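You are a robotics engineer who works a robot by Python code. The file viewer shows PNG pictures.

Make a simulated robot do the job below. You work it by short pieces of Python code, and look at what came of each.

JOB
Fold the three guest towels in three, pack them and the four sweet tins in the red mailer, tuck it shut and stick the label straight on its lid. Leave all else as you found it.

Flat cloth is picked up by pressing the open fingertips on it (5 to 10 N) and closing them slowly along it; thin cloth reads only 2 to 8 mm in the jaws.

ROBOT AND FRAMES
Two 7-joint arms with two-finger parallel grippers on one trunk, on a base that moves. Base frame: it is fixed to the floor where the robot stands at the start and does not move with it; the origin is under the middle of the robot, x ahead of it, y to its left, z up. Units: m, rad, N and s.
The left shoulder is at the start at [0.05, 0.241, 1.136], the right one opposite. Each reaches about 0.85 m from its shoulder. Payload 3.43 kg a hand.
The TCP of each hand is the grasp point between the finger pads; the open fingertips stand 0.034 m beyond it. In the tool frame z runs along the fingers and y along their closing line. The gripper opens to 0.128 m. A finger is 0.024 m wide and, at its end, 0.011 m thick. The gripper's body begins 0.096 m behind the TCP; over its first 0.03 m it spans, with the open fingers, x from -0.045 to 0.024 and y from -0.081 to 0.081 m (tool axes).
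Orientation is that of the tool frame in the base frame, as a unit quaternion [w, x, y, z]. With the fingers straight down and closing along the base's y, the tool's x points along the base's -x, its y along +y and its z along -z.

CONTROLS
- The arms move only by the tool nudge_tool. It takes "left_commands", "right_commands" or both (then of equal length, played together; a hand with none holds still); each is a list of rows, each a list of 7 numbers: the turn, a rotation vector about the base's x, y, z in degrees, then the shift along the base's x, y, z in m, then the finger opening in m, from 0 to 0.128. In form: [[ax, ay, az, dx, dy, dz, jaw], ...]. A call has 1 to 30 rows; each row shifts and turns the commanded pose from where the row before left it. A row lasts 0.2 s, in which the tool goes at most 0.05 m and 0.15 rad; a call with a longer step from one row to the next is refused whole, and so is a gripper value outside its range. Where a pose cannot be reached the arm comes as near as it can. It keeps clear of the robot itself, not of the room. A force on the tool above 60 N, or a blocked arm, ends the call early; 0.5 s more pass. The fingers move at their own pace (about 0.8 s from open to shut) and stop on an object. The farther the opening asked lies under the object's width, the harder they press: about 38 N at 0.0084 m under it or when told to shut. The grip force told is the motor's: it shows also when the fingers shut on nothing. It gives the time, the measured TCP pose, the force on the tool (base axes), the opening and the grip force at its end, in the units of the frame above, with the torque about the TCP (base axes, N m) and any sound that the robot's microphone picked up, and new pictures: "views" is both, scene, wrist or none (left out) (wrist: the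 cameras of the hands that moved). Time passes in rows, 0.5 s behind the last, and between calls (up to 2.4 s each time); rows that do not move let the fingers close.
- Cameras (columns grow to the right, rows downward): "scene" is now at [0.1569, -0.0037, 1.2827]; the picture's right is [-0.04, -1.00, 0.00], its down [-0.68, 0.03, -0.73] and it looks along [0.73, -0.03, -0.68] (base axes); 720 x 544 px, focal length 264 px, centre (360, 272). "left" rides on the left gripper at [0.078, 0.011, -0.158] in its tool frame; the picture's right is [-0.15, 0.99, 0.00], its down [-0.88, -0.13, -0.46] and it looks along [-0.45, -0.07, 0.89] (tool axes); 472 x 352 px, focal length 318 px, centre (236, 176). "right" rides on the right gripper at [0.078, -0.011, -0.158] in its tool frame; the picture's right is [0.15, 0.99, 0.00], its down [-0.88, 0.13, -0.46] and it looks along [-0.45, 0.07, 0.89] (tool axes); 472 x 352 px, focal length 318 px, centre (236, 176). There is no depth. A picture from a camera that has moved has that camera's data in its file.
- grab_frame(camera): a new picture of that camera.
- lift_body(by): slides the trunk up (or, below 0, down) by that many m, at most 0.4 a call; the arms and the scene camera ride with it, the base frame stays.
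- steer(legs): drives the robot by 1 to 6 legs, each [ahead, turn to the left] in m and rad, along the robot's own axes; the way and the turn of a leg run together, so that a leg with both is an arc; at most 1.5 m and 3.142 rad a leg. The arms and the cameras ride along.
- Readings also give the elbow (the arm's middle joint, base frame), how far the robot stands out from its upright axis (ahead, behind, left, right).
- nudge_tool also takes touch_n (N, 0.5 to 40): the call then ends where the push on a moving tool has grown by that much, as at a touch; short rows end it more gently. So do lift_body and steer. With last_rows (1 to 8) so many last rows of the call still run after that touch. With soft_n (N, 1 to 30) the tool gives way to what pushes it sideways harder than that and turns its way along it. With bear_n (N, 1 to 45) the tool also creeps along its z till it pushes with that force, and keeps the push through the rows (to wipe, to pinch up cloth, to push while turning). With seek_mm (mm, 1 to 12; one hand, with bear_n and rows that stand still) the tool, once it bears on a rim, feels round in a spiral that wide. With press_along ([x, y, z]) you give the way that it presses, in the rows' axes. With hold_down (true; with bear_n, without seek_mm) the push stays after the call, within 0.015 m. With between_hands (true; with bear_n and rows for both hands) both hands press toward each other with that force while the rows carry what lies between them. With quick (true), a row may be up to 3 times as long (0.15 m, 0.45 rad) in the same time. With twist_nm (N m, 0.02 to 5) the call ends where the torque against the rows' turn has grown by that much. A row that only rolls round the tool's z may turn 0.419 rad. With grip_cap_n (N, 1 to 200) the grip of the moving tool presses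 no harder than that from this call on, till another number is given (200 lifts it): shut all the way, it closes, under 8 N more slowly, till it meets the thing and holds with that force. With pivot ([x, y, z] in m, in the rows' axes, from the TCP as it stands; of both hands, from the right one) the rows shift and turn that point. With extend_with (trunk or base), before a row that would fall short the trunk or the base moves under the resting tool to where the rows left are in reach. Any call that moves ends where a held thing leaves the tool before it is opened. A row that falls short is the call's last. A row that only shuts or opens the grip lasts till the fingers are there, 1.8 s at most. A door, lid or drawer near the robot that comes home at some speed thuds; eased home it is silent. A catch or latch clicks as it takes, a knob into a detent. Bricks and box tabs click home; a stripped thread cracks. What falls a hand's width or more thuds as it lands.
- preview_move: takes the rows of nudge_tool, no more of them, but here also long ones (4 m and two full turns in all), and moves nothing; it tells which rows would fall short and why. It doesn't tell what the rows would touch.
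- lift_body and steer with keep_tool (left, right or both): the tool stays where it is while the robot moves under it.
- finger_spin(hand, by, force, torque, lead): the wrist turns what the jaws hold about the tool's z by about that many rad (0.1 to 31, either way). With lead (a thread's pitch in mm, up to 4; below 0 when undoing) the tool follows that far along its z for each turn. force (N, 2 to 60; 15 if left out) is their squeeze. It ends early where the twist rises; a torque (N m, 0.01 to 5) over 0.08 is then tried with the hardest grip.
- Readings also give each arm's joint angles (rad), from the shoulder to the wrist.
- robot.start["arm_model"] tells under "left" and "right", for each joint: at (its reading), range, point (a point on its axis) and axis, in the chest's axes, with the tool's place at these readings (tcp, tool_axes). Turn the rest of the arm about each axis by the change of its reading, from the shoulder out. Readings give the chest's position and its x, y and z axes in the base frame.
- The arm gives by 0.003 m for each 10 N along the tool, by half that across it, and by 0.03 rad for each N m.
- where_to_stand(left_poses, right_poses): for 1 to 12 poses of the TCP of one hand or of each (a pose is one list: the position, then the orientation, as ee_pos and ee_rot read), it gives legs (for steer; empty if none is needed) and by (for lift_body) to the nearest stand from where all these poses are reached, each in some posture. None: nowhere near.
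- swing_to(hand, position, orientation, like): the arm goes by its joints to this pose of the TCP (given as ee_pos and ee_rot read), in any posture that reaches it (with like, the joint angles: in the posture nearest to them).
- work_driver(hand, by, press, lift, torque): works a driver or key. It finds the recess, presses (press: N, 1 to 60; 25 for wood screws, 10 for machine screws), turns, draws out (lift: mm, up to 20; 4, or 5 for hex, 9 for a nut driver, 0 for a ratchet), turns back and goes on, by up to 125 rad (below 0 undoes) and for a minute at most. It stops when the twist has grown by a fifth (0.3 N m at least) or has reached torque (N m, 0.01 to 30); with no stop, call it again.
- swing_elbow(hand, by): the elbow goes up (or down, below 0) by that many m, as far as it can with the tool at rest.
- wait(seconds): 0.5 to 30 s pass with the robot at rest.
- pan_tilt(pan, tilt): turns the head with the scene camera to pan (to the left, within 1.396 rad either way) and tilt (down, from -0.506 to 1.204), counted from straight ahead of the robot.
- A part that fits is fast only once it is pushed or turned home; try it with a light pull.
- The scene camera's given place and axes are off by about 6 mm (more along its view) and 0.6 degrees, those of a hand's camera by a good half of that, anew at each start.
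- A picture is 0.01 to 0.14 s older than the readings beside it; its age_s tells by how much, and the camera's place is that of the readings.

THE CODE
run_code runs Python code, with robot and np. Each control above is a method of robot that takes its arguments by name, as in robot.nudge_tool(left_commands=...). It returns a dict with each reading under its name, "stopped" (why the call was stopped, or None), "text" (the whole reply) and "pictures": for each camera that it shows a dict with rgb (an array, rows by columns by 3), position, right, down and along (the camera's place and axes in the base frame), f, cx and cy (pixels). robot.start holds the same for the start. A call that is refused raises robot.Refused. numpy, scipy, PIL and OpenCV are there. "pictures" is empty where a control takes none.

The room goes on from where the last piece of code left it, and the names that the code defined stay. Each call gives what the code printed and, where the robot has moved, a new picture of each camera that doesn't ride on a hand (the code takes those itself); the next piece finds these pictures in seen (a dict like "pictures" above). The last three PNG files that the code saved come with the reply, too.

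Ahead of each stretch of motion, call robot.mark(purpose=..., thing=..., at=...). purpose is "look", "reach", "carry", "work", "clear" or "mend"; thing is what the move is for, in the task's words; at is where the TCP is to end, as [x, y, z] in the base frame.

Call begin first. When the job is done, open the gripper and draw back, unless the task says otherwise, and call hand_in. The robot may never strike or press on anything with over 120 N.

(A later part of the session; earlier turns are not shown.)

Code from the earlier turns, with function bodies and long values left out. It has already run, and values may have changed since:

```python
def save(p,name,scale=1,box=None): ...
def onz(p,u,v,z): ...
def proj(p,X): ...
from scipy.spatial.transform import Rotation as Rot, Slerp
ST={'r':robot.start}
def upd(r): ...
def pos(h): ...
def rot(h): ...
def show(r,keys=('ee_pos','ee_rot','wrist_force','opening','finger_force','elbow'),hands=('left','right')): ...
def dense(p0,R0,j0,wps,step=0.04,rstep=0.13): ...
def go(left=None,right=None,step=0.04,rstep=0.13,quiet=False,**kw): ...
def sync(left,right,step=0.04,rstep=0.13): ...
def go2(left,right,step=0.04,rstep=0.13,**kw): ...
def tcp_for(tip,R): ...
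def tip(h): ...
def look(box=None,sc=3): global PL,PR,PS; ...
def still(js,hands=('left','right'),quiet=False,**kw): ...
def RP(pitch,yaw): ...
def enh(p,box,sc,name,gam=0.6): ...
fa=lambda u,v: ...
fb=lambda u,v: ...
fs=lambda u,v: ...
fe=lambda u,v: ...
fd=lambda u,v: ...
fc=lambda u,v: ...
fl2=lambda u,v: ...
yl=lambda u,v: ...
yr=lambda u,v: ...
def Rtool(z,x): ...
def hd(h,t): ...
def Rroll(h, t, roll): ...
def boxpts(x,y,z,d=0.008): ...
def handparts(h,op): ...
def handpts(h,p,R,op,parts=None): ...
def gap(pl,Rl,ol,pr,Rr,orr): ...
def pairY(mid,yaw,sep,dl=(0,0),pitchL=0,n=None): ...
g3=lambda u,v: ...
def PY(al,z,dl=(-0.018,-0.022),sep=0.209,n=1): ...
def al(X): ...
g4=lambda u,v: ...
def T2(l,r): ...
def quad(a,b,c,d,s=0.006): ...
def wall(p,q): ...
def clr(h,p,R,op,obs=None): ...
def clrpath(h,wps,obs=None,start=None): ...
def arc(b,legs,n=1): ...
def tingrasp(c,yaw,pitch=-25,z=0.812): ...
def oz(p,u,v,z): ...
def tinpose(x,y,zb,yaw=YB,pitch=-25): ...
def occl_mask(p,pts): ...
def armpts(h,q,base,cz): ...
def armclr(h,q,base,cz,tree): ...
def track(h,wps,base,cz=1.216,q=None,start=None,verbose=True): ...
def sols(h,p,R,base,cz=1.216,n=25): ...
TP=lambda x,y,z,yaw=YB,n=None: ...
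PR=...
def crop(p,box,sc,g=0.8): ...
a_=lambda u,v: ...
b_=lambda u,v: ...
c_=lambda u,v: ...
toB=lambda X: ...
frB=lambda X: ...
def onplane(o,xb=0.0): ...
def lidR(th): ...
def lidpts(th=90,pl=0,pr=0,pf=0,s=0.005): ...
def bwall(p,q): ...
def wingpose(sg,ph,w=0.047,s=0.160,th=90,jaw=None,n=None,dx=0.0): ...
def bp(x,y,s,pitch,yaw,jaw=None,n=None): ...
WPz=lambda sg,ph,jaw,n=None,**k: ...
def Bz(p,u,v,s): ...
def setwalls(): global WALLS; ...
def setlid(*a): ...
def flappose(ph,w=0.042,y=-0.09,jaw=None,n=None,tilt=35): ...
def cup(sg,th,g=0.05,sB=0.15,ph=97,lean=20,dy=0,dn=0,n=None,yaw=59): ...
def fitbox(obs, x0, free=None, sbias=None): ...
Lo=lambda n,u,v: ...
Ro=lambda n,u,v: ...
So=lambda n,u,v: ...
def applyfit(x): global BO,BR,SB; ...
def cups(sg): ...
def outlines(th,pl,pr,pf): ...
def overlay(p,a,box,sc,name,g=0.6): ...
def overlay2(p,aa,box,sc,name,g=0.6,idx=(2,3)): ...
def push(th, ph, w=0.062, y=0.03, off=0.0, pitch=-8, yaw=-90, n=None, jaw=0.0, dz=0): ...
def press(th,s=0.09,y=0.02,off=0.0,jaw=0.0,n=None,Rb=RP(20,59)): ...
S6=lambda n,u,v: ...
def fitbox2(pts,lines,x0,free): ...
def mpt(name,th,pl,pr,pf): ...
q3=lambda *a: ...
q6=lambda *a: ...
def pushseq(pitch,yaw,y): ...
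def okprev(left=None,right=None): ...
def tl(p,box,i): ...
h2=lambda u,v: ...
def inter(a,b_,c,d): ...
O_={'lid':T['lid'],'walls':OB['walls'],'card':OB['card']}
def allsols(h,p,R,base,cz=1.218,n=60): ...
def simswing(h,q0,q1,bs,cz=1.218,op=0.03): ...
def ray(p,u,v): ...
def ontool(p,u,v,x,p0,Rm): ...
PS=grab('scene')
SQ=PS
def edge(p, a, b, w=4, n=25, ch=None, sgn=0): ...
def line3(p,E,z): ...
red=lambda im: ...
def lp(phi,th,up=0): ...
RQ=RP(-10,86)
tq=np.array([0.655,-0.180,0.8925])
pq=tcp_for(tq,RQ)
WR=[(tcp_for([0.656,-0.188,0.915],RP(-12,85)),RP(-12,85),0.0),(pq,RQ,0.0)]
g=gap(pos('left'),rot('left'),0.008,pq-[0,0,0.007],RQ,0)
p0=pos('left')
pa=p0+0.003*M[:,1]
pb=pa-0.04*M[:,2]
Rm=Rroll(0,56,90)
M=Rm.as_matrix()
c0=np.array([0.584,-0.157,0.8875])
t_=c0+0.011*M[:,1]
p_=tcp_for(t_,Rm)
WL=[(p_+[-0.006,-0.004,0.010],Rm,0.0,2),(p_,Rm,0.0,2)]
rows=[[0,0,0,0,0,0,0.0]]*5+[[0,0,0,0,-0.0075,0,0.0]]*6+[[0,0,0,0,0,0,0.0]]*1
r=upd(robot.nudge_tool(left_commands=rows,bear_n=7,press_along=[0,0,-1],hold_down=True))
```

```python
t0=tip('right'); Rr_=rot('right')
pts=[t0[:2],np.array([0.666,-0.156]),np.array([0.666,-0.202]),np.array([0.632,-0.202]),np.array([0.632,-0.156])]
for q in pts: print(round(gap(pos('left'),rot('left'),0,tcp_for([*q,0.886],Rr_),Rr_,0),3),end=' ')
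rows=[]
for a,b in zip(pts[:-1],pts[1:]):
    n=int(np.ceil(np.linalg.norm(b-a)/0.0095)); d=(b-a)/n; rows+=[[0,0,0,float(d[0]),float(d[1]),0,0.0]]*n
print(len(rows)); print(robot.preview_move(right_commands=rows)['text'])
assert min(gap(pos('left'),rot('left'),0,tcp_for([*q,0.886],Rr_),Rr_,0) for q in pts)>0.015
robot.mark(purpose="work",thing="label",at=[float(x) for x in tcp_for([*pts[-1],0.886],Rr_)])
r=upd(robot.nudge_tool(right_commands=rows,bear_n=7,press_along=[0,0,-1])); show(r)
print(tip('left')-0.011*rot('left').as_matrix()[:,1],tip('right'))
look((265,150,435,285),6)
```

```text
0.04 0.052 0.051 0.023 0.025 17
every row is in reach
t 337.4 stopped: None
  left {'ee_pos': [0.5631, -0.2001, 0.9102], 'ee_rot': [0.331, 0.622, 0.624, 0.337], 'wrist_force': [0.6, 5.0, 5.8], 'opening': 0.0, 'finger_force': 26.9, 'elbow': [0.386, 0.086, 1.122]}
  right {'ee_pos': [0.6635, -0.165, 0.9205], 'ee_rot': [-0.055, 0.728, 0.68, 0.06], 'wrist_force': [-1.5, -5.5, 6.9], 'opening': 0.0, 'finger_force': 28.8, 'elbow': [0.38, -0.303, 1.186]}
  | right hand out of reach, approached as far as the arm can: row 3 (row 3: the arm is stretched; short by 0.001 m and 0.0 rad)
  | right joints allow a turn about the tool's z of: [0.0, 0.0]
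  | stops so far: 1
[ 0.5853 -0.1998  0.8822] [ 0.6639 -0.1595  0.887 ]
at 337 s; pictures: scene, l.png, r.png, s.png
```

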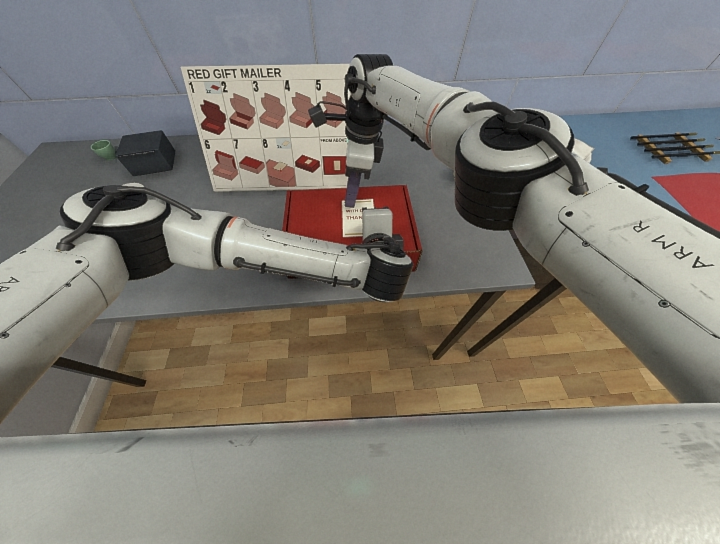

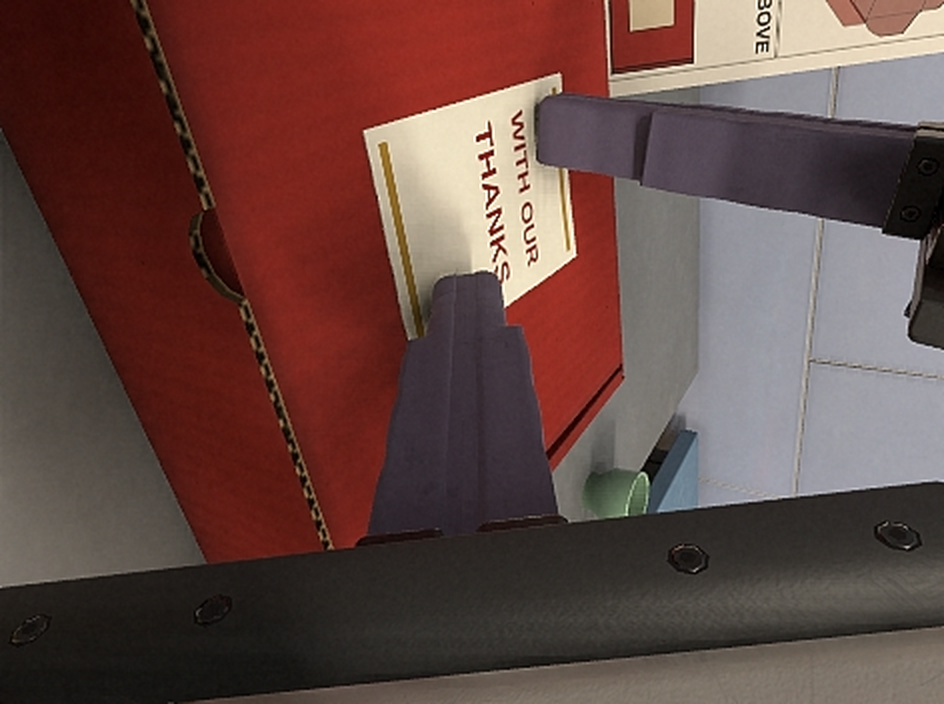

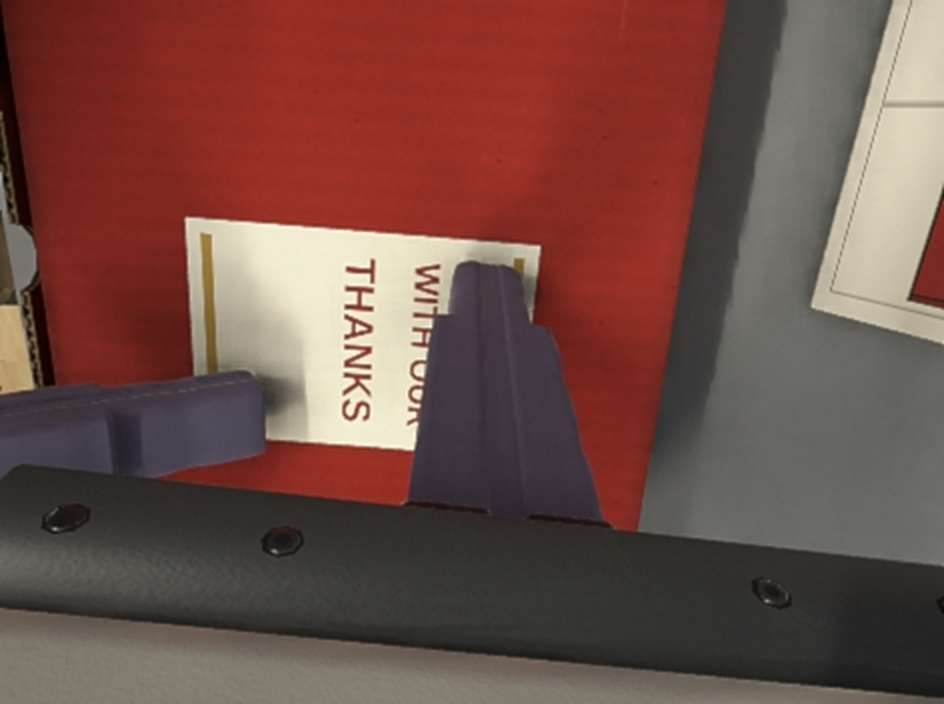

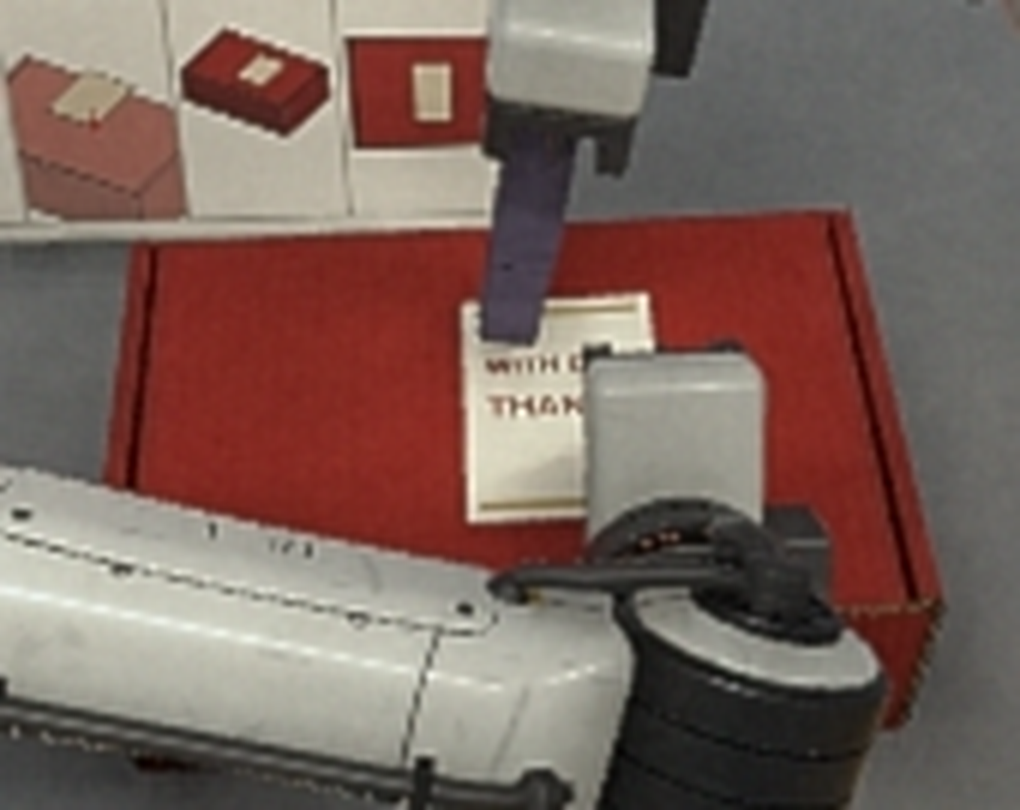

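```python
print(ST['r']['right_joint angles'])
t0=tip('right'); Rr_=rot('right')
pts=[t0[:2],np.array([0.663,-0.204]),np.array([0.632,-0.204]),np.array([0.632,-0.156])]
rows=[]
for a,b in zip(pts[:-1],pts[1:]):
    n=int(np.ceil(np.linalg.norm(b-a)/0.0095)); d=(b-a)/n; rows+=[[0,0,0,float(d[0]),float(d[1]),0,0.0]]*n
t=robot.preview_move(right_commands=rows)['text']; print(t); assert t.startswith('every row')
robot.mark(purpose="work",thing="label",at=[float(x) for x in tcp_for([*pts[-1],0.886],Rr_)])
r=upd(robot.nudge_tool(right_commands=rows,bear_n=7,press_along=[0,0,-1])); show(r)
print(tip('left')-0.011*rot('left').as_matrix()[:,1],tip('right'),r['right_joint angles'])
look((265,150,435,285),6)
```

```text
[1.489, -0.239, -1.862, 0.185, -1.169, 1.368, -1.121]
every row is in reach
t 340.8 stopped: None
  left {'ee_pos': [0.5615, -0.2024, 0.91], 'ee_rot': [0.334, 0.623, 0.623, 0.334], 'wrist_force': [-1.7, 2.9, 6.6], 'opening': 0.0, 'finger_force': 27.0, 'elbow': [0.386, 0.086, 1.122]}
  right {'ee_pos': [0.6315, -0.1625, 0.9198], 'ee_rot': [-0.057, 0.728, 0.68, 0.062], 'wrist_force': [-2.2, -6.0, 7.8], 'opening': 0.0, 'finger_force': 28.8, 'elbow': [0.394, -0.378, 1.209]}
  | right joints allow a turn about the tool's z of: [4.014, -2.094]
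  | stops so far: 1
[ 0.5837 -0.2024  0.882 ] [ 0.6319 -0.1568  0.8863] [1.569, 0.005, -1.88, 0.75, -1.216, 1.246, -0.829]
at 341 s; pictures: scene, l.png, r.png, s.png
```

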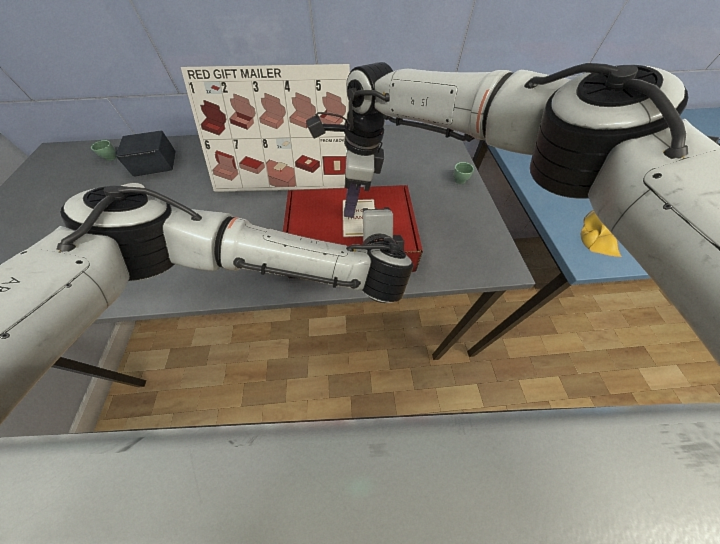

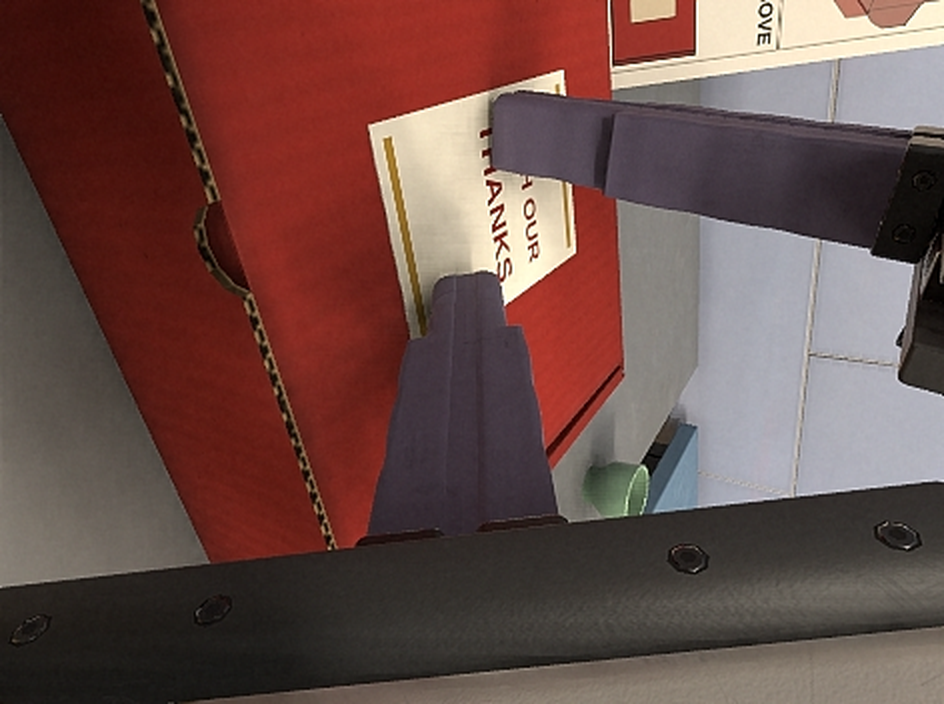

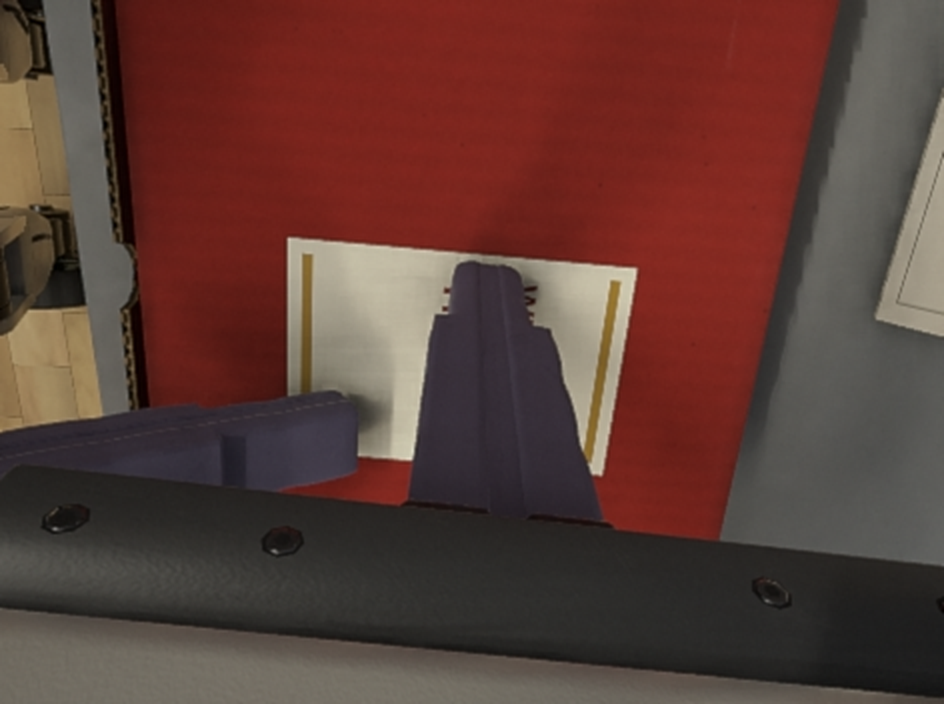

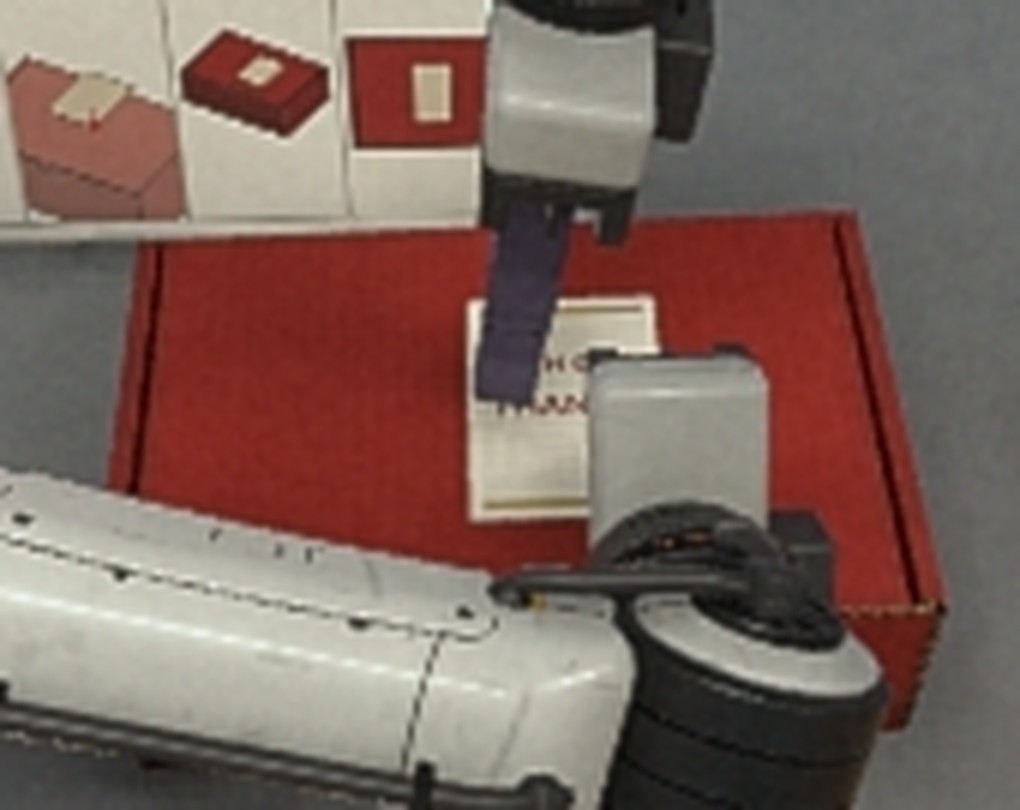

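```python
pl_,Rl_=pos('left'),rot('left'); pr_,Rr_=pos('right'),rot('right')
WL=[(pl_+[-0.006,0,0.022],Rl_,0.0),(np.array([0.525,-0.17,0.975]),Rl_,0.0),(np.array([0.50,0.16,1.03]),Rroll(-10,56,90),0.08)]
WR=[(pr_+[0.002,-0.003,0.022],Rr_,0.0),(np.array([0.635,-0.205,0.985]),RP(-16,85),0.0),(np.array([0.60,-0.36,1.07]),RP(-38,80),0.08)]
l_,r_=sync(WL,WR)
dl=list(dense(pl_,Rl_,0.0,WL,0.02,0.08)); 
gs=[]
for i in range(3):
    a0,A0,j0=(pl_,Rl_,0) if i==0 else WL[i-1]; b0,B0,k0=(pr_,Rr_,0) if i==0 else WR[i-1]
    for s in np.linspace(0,1,8):
        A=Rot.from_rotvec(s*(WL[i][1]*A0.inv()).as_rotvec())*A0; B=Rot.from_rotvec(s*(WR[i][1]*B0.inv()).as_rotvec())*B0
        gs.append(round(gap(a0+s*(WL[i][0]-a0),A,j0+s*(WL[i][2]-j0),b0+s*(WR[i][0]-b0),B,k0+s*(WR[i][2]-k0)),3))
print(gs); print(clrpath('left',WL[1:],O_,start=WL[0]),clrpath('right',WR[1:],O_,start=WR[0]))
assert min(gs)>0.018 and okprev(WL,WR)
robot.mark(purpose="clear",thing="red mailer",at=[float(x) for x in WR[-1][0]])
r=go2(WL,WR,step=0.035)
look((265,150,435,285),6)
```

```text
[0.029, 0.029, 0.03, 0.03, 0.03, 0.031, 0.032, 0.032, 0.032, 0.033, 0.036, 0.04, 0.044, 0.05, 0.056, 0.062, 0.062, 0.089, 0.142, 0.203, 0.266, 0.33, 0.395, 0.46]
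{'lid': (0.03, 'f-'), 'walls': (0.046, 'f-'), 'card': (0.287, 'f+')} {'lid': (0.036, 'f+'), 'walls': (0.091, 'f+'), 'card': (0.226, 'f+')}
every row is in reach
t 344.4 stopped: None
  left {'ee_pos': [0.501, 0.1596, 1.0252], 'ee_rot': [0.355, 0.678, 0.57, 0.298], 'wrist_force': [-0.8, 1.0, 0.8], 'opening': 0.0799, 'finger_force': 0.0, 'elbow': [0.1, 0.401, 1.212]}
  right {'ee_pos': [0.5999, -0.3567, 1.0657], 'ee_rot': [-0.213, 0.723, 0.608, 0.251], 'wrist_force': [-1.2, -0.8, -0.3], 'opening': 0.0802, 'finger_force': 0.0, 'elbow': [0.298, -0.615, 1.238]}
  | left joints allow a turn about the tool's z of: [2.443, -3.491]
  | right joints allow a turn about the tool's z of: [4.363, -2.094]
  | stops so far: 1
at 344 s; pictures: scene, l.png, r.png, s.png
```

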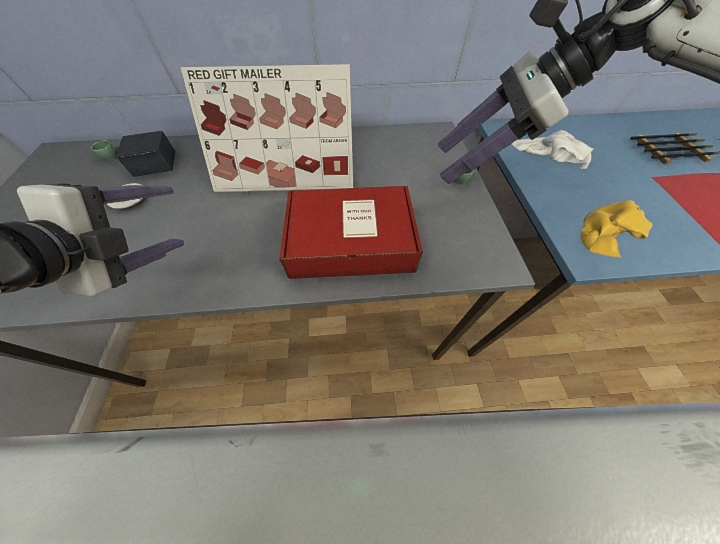

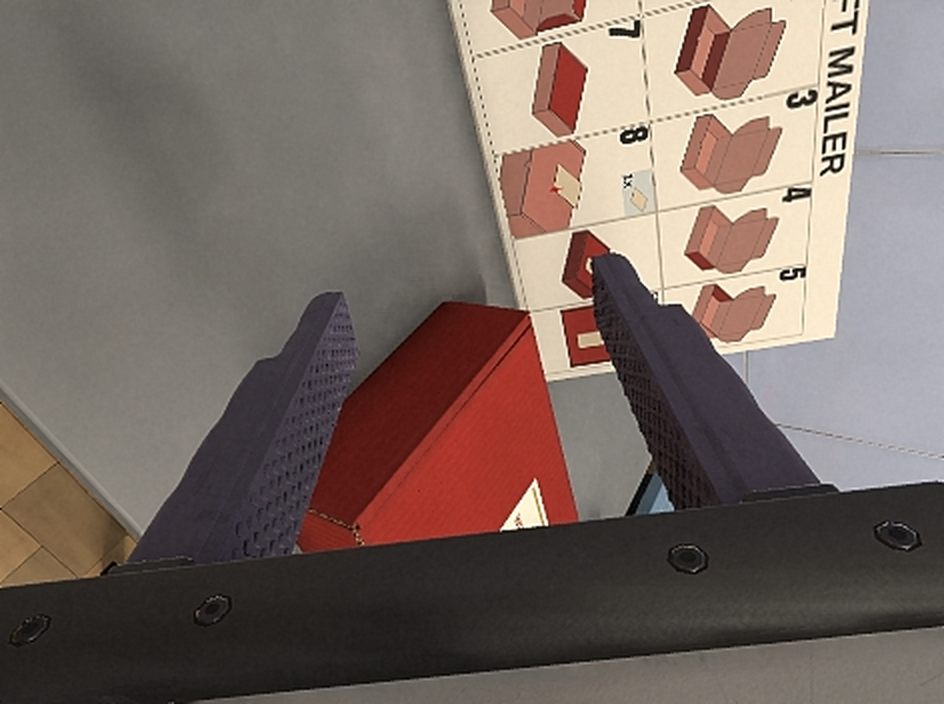

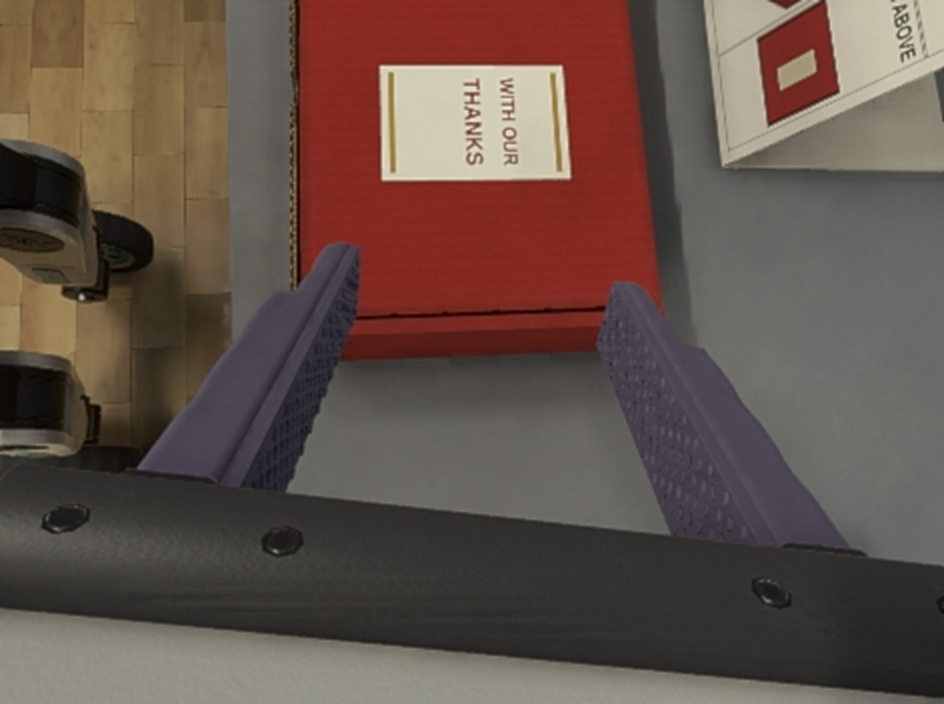

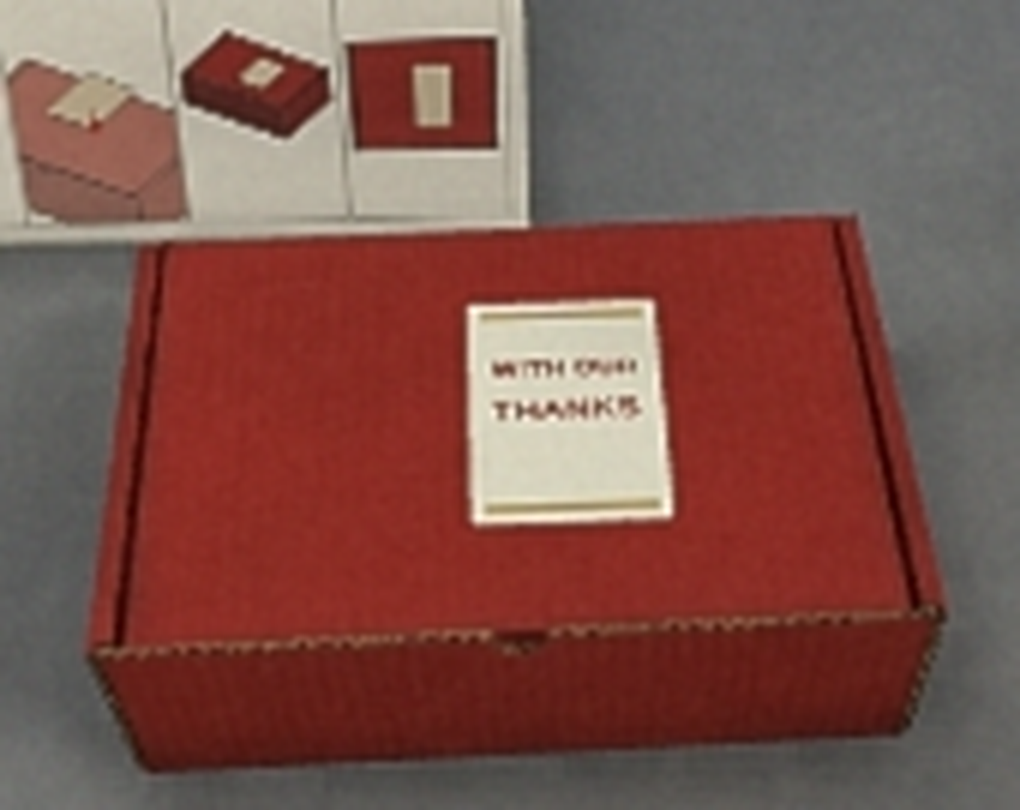

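```python
print('label far',line3(PR,edge(PR,(281.5,33),(285.5,89),w=3),0.8855))
print('label near',line3(PR,edge(PR,(189.7,33),(191,90),w=3),0.8835))
print('label left',line3(PR,edge(PR,(191,32.7),(281,32.7),w=3),0.8845))
print('label right',line3(PR,edge(PR,(192,90.3),(285,89.7),w=3),0.8845))
print('hinge',line3(PR,edge(PR,(314,3),(329.5,140),ch=red),0.8865))
print('slot',line3(PR,edge(PR,(182,159),(298,154.7),w=2.5,ch=lambda im:im[...,0]),0.884))
S0=robot.start['pictures']['scene']; save(S0,'start.png',2); save(PS,'now.png',2)
crop(PR,(130,0,340,190),5,0.7).save('a.png')
```

```text
label far (array([-0.0498, -0.0259,  0.0005]), np.float64(89.27), np.float64(0.15))
label near (array([-0.1642, -0.025 , -0.0015]), np.float64(89.28), np.float64(0.16))
label left (array([-0.1064,  0.0134, -0.0005]), np.float64(0.34), np.float64(0.02))
label right (array([-0.1076, -0.0637, -0.0005]), np.float64(0.03), np.float64(0.22))
hinge (array([-0.0027, -0.04  ,  0.0015]), np.float64(90.12), np.float64(0.12))
slot (array([-0.1103, -0.1462, -0.001 ]), np.float64(0.28), np.float64(0.18))
at 344 s; pictures: start.png, now.png, a.png
```

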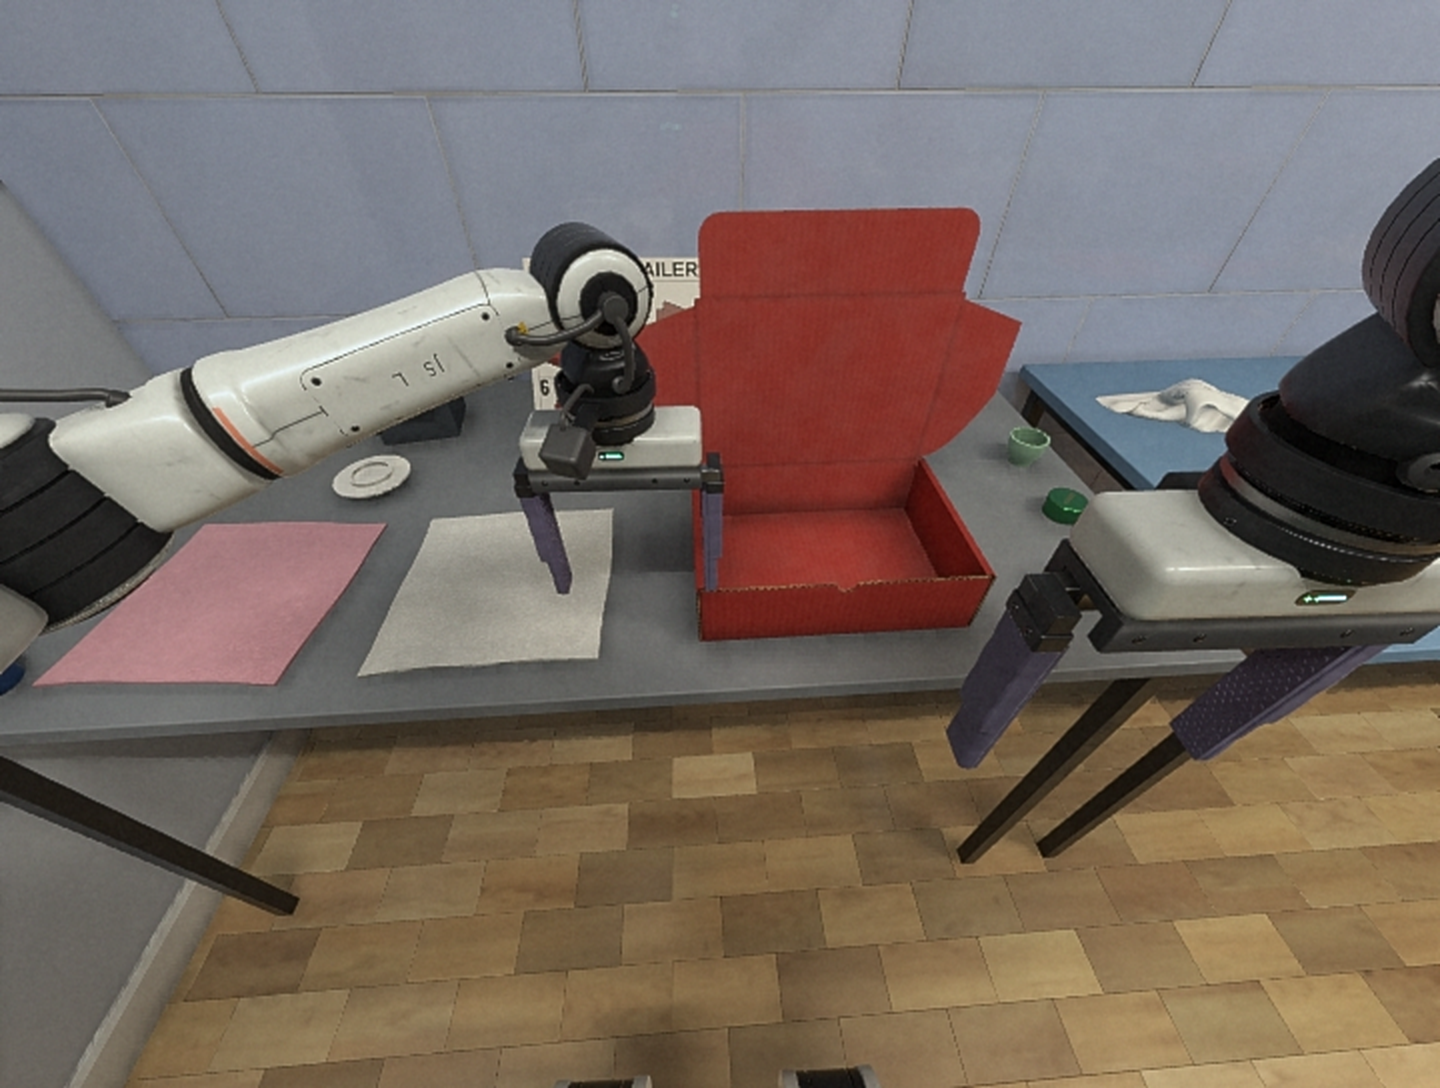

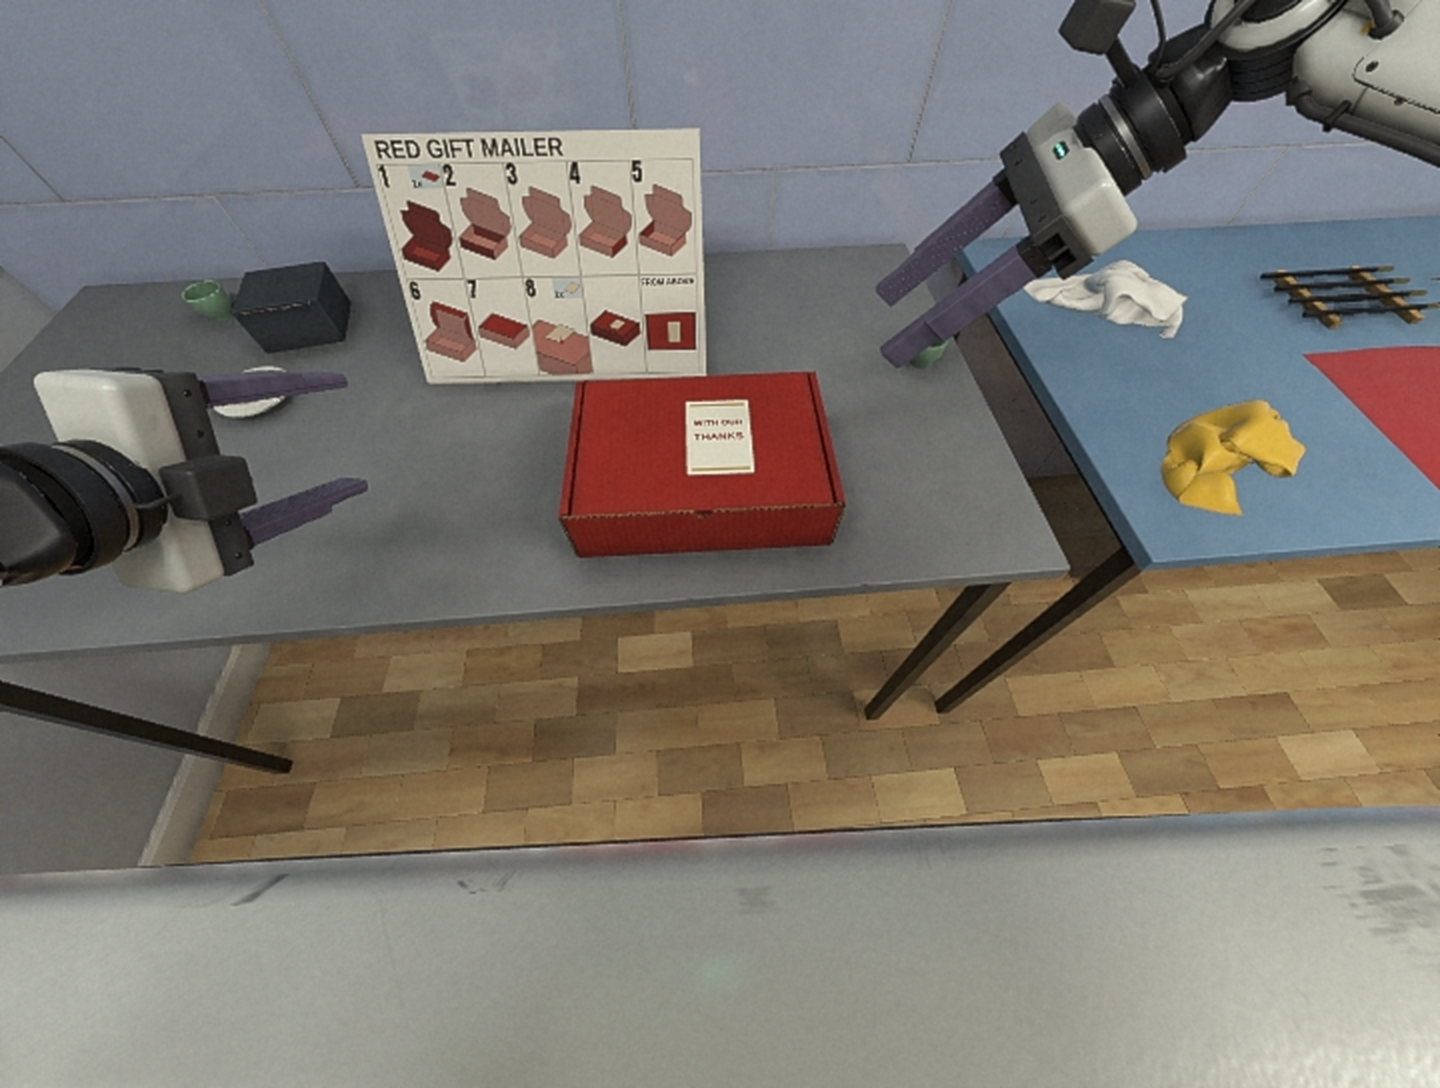

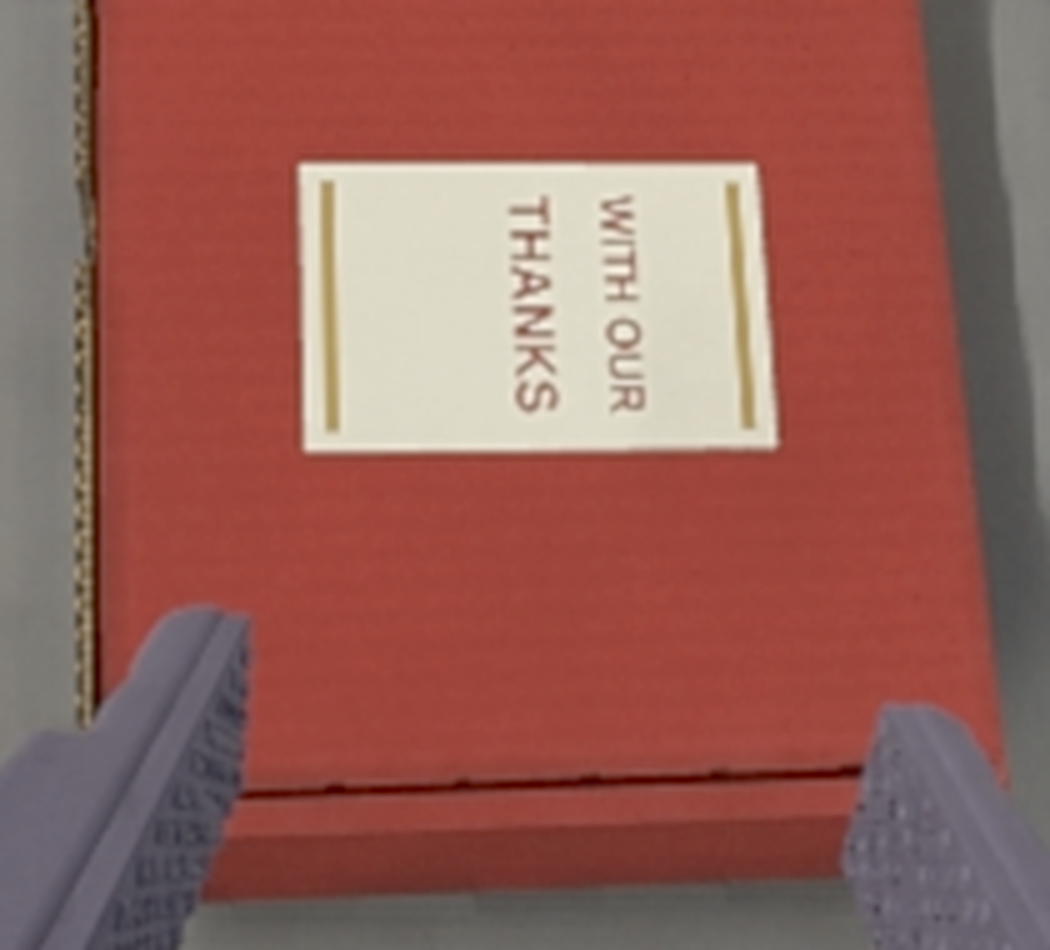

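```python
print('saucer',oz(S0,371,476,0.812),oz(SQ,251,390,0.812))
print('cup',oz(S0,1029,438,0.845),oz(SQ,928,336,0.845))
print('dispenser corner',oz(S0,461,433,0.801),oz(PS,345,340,0.801))
print('card top-left',proj(PS,onz(S0,523/2,258/2,1.066))*2,'seen (361,133)')
print('box front corners',oz(S0,699,591,0.885),oz(PS,560,518,0.885),oz(S0,994,576,0.885),oz(PS,845,503,0.885))
```

```text
saucer [0.8317 0.4961 0.812 ] [0.8322 0.4945 0.812 ]
cup [ 0.8424 -0.5109  0.845 ] [ 0.8481 -0.5115  0.845 ]
dispenser corner [0.9689 0.4081 0.801 ] [0.9595 0.4058 0.801 ]
card top-left [361.7084 133.1865] seen (361,133)
box front corners [0.5126 0.0022 0.885 ] [ 0.5169 -0.0058  0.885 ] [ 0.5203 -0.3033  0.885 ] [ 0.5171 -0.3135  0.885 ]
at 344 s; pictures: none, as the robot has not moved
```

Request:
hand_in()

```text
Handed in.
```

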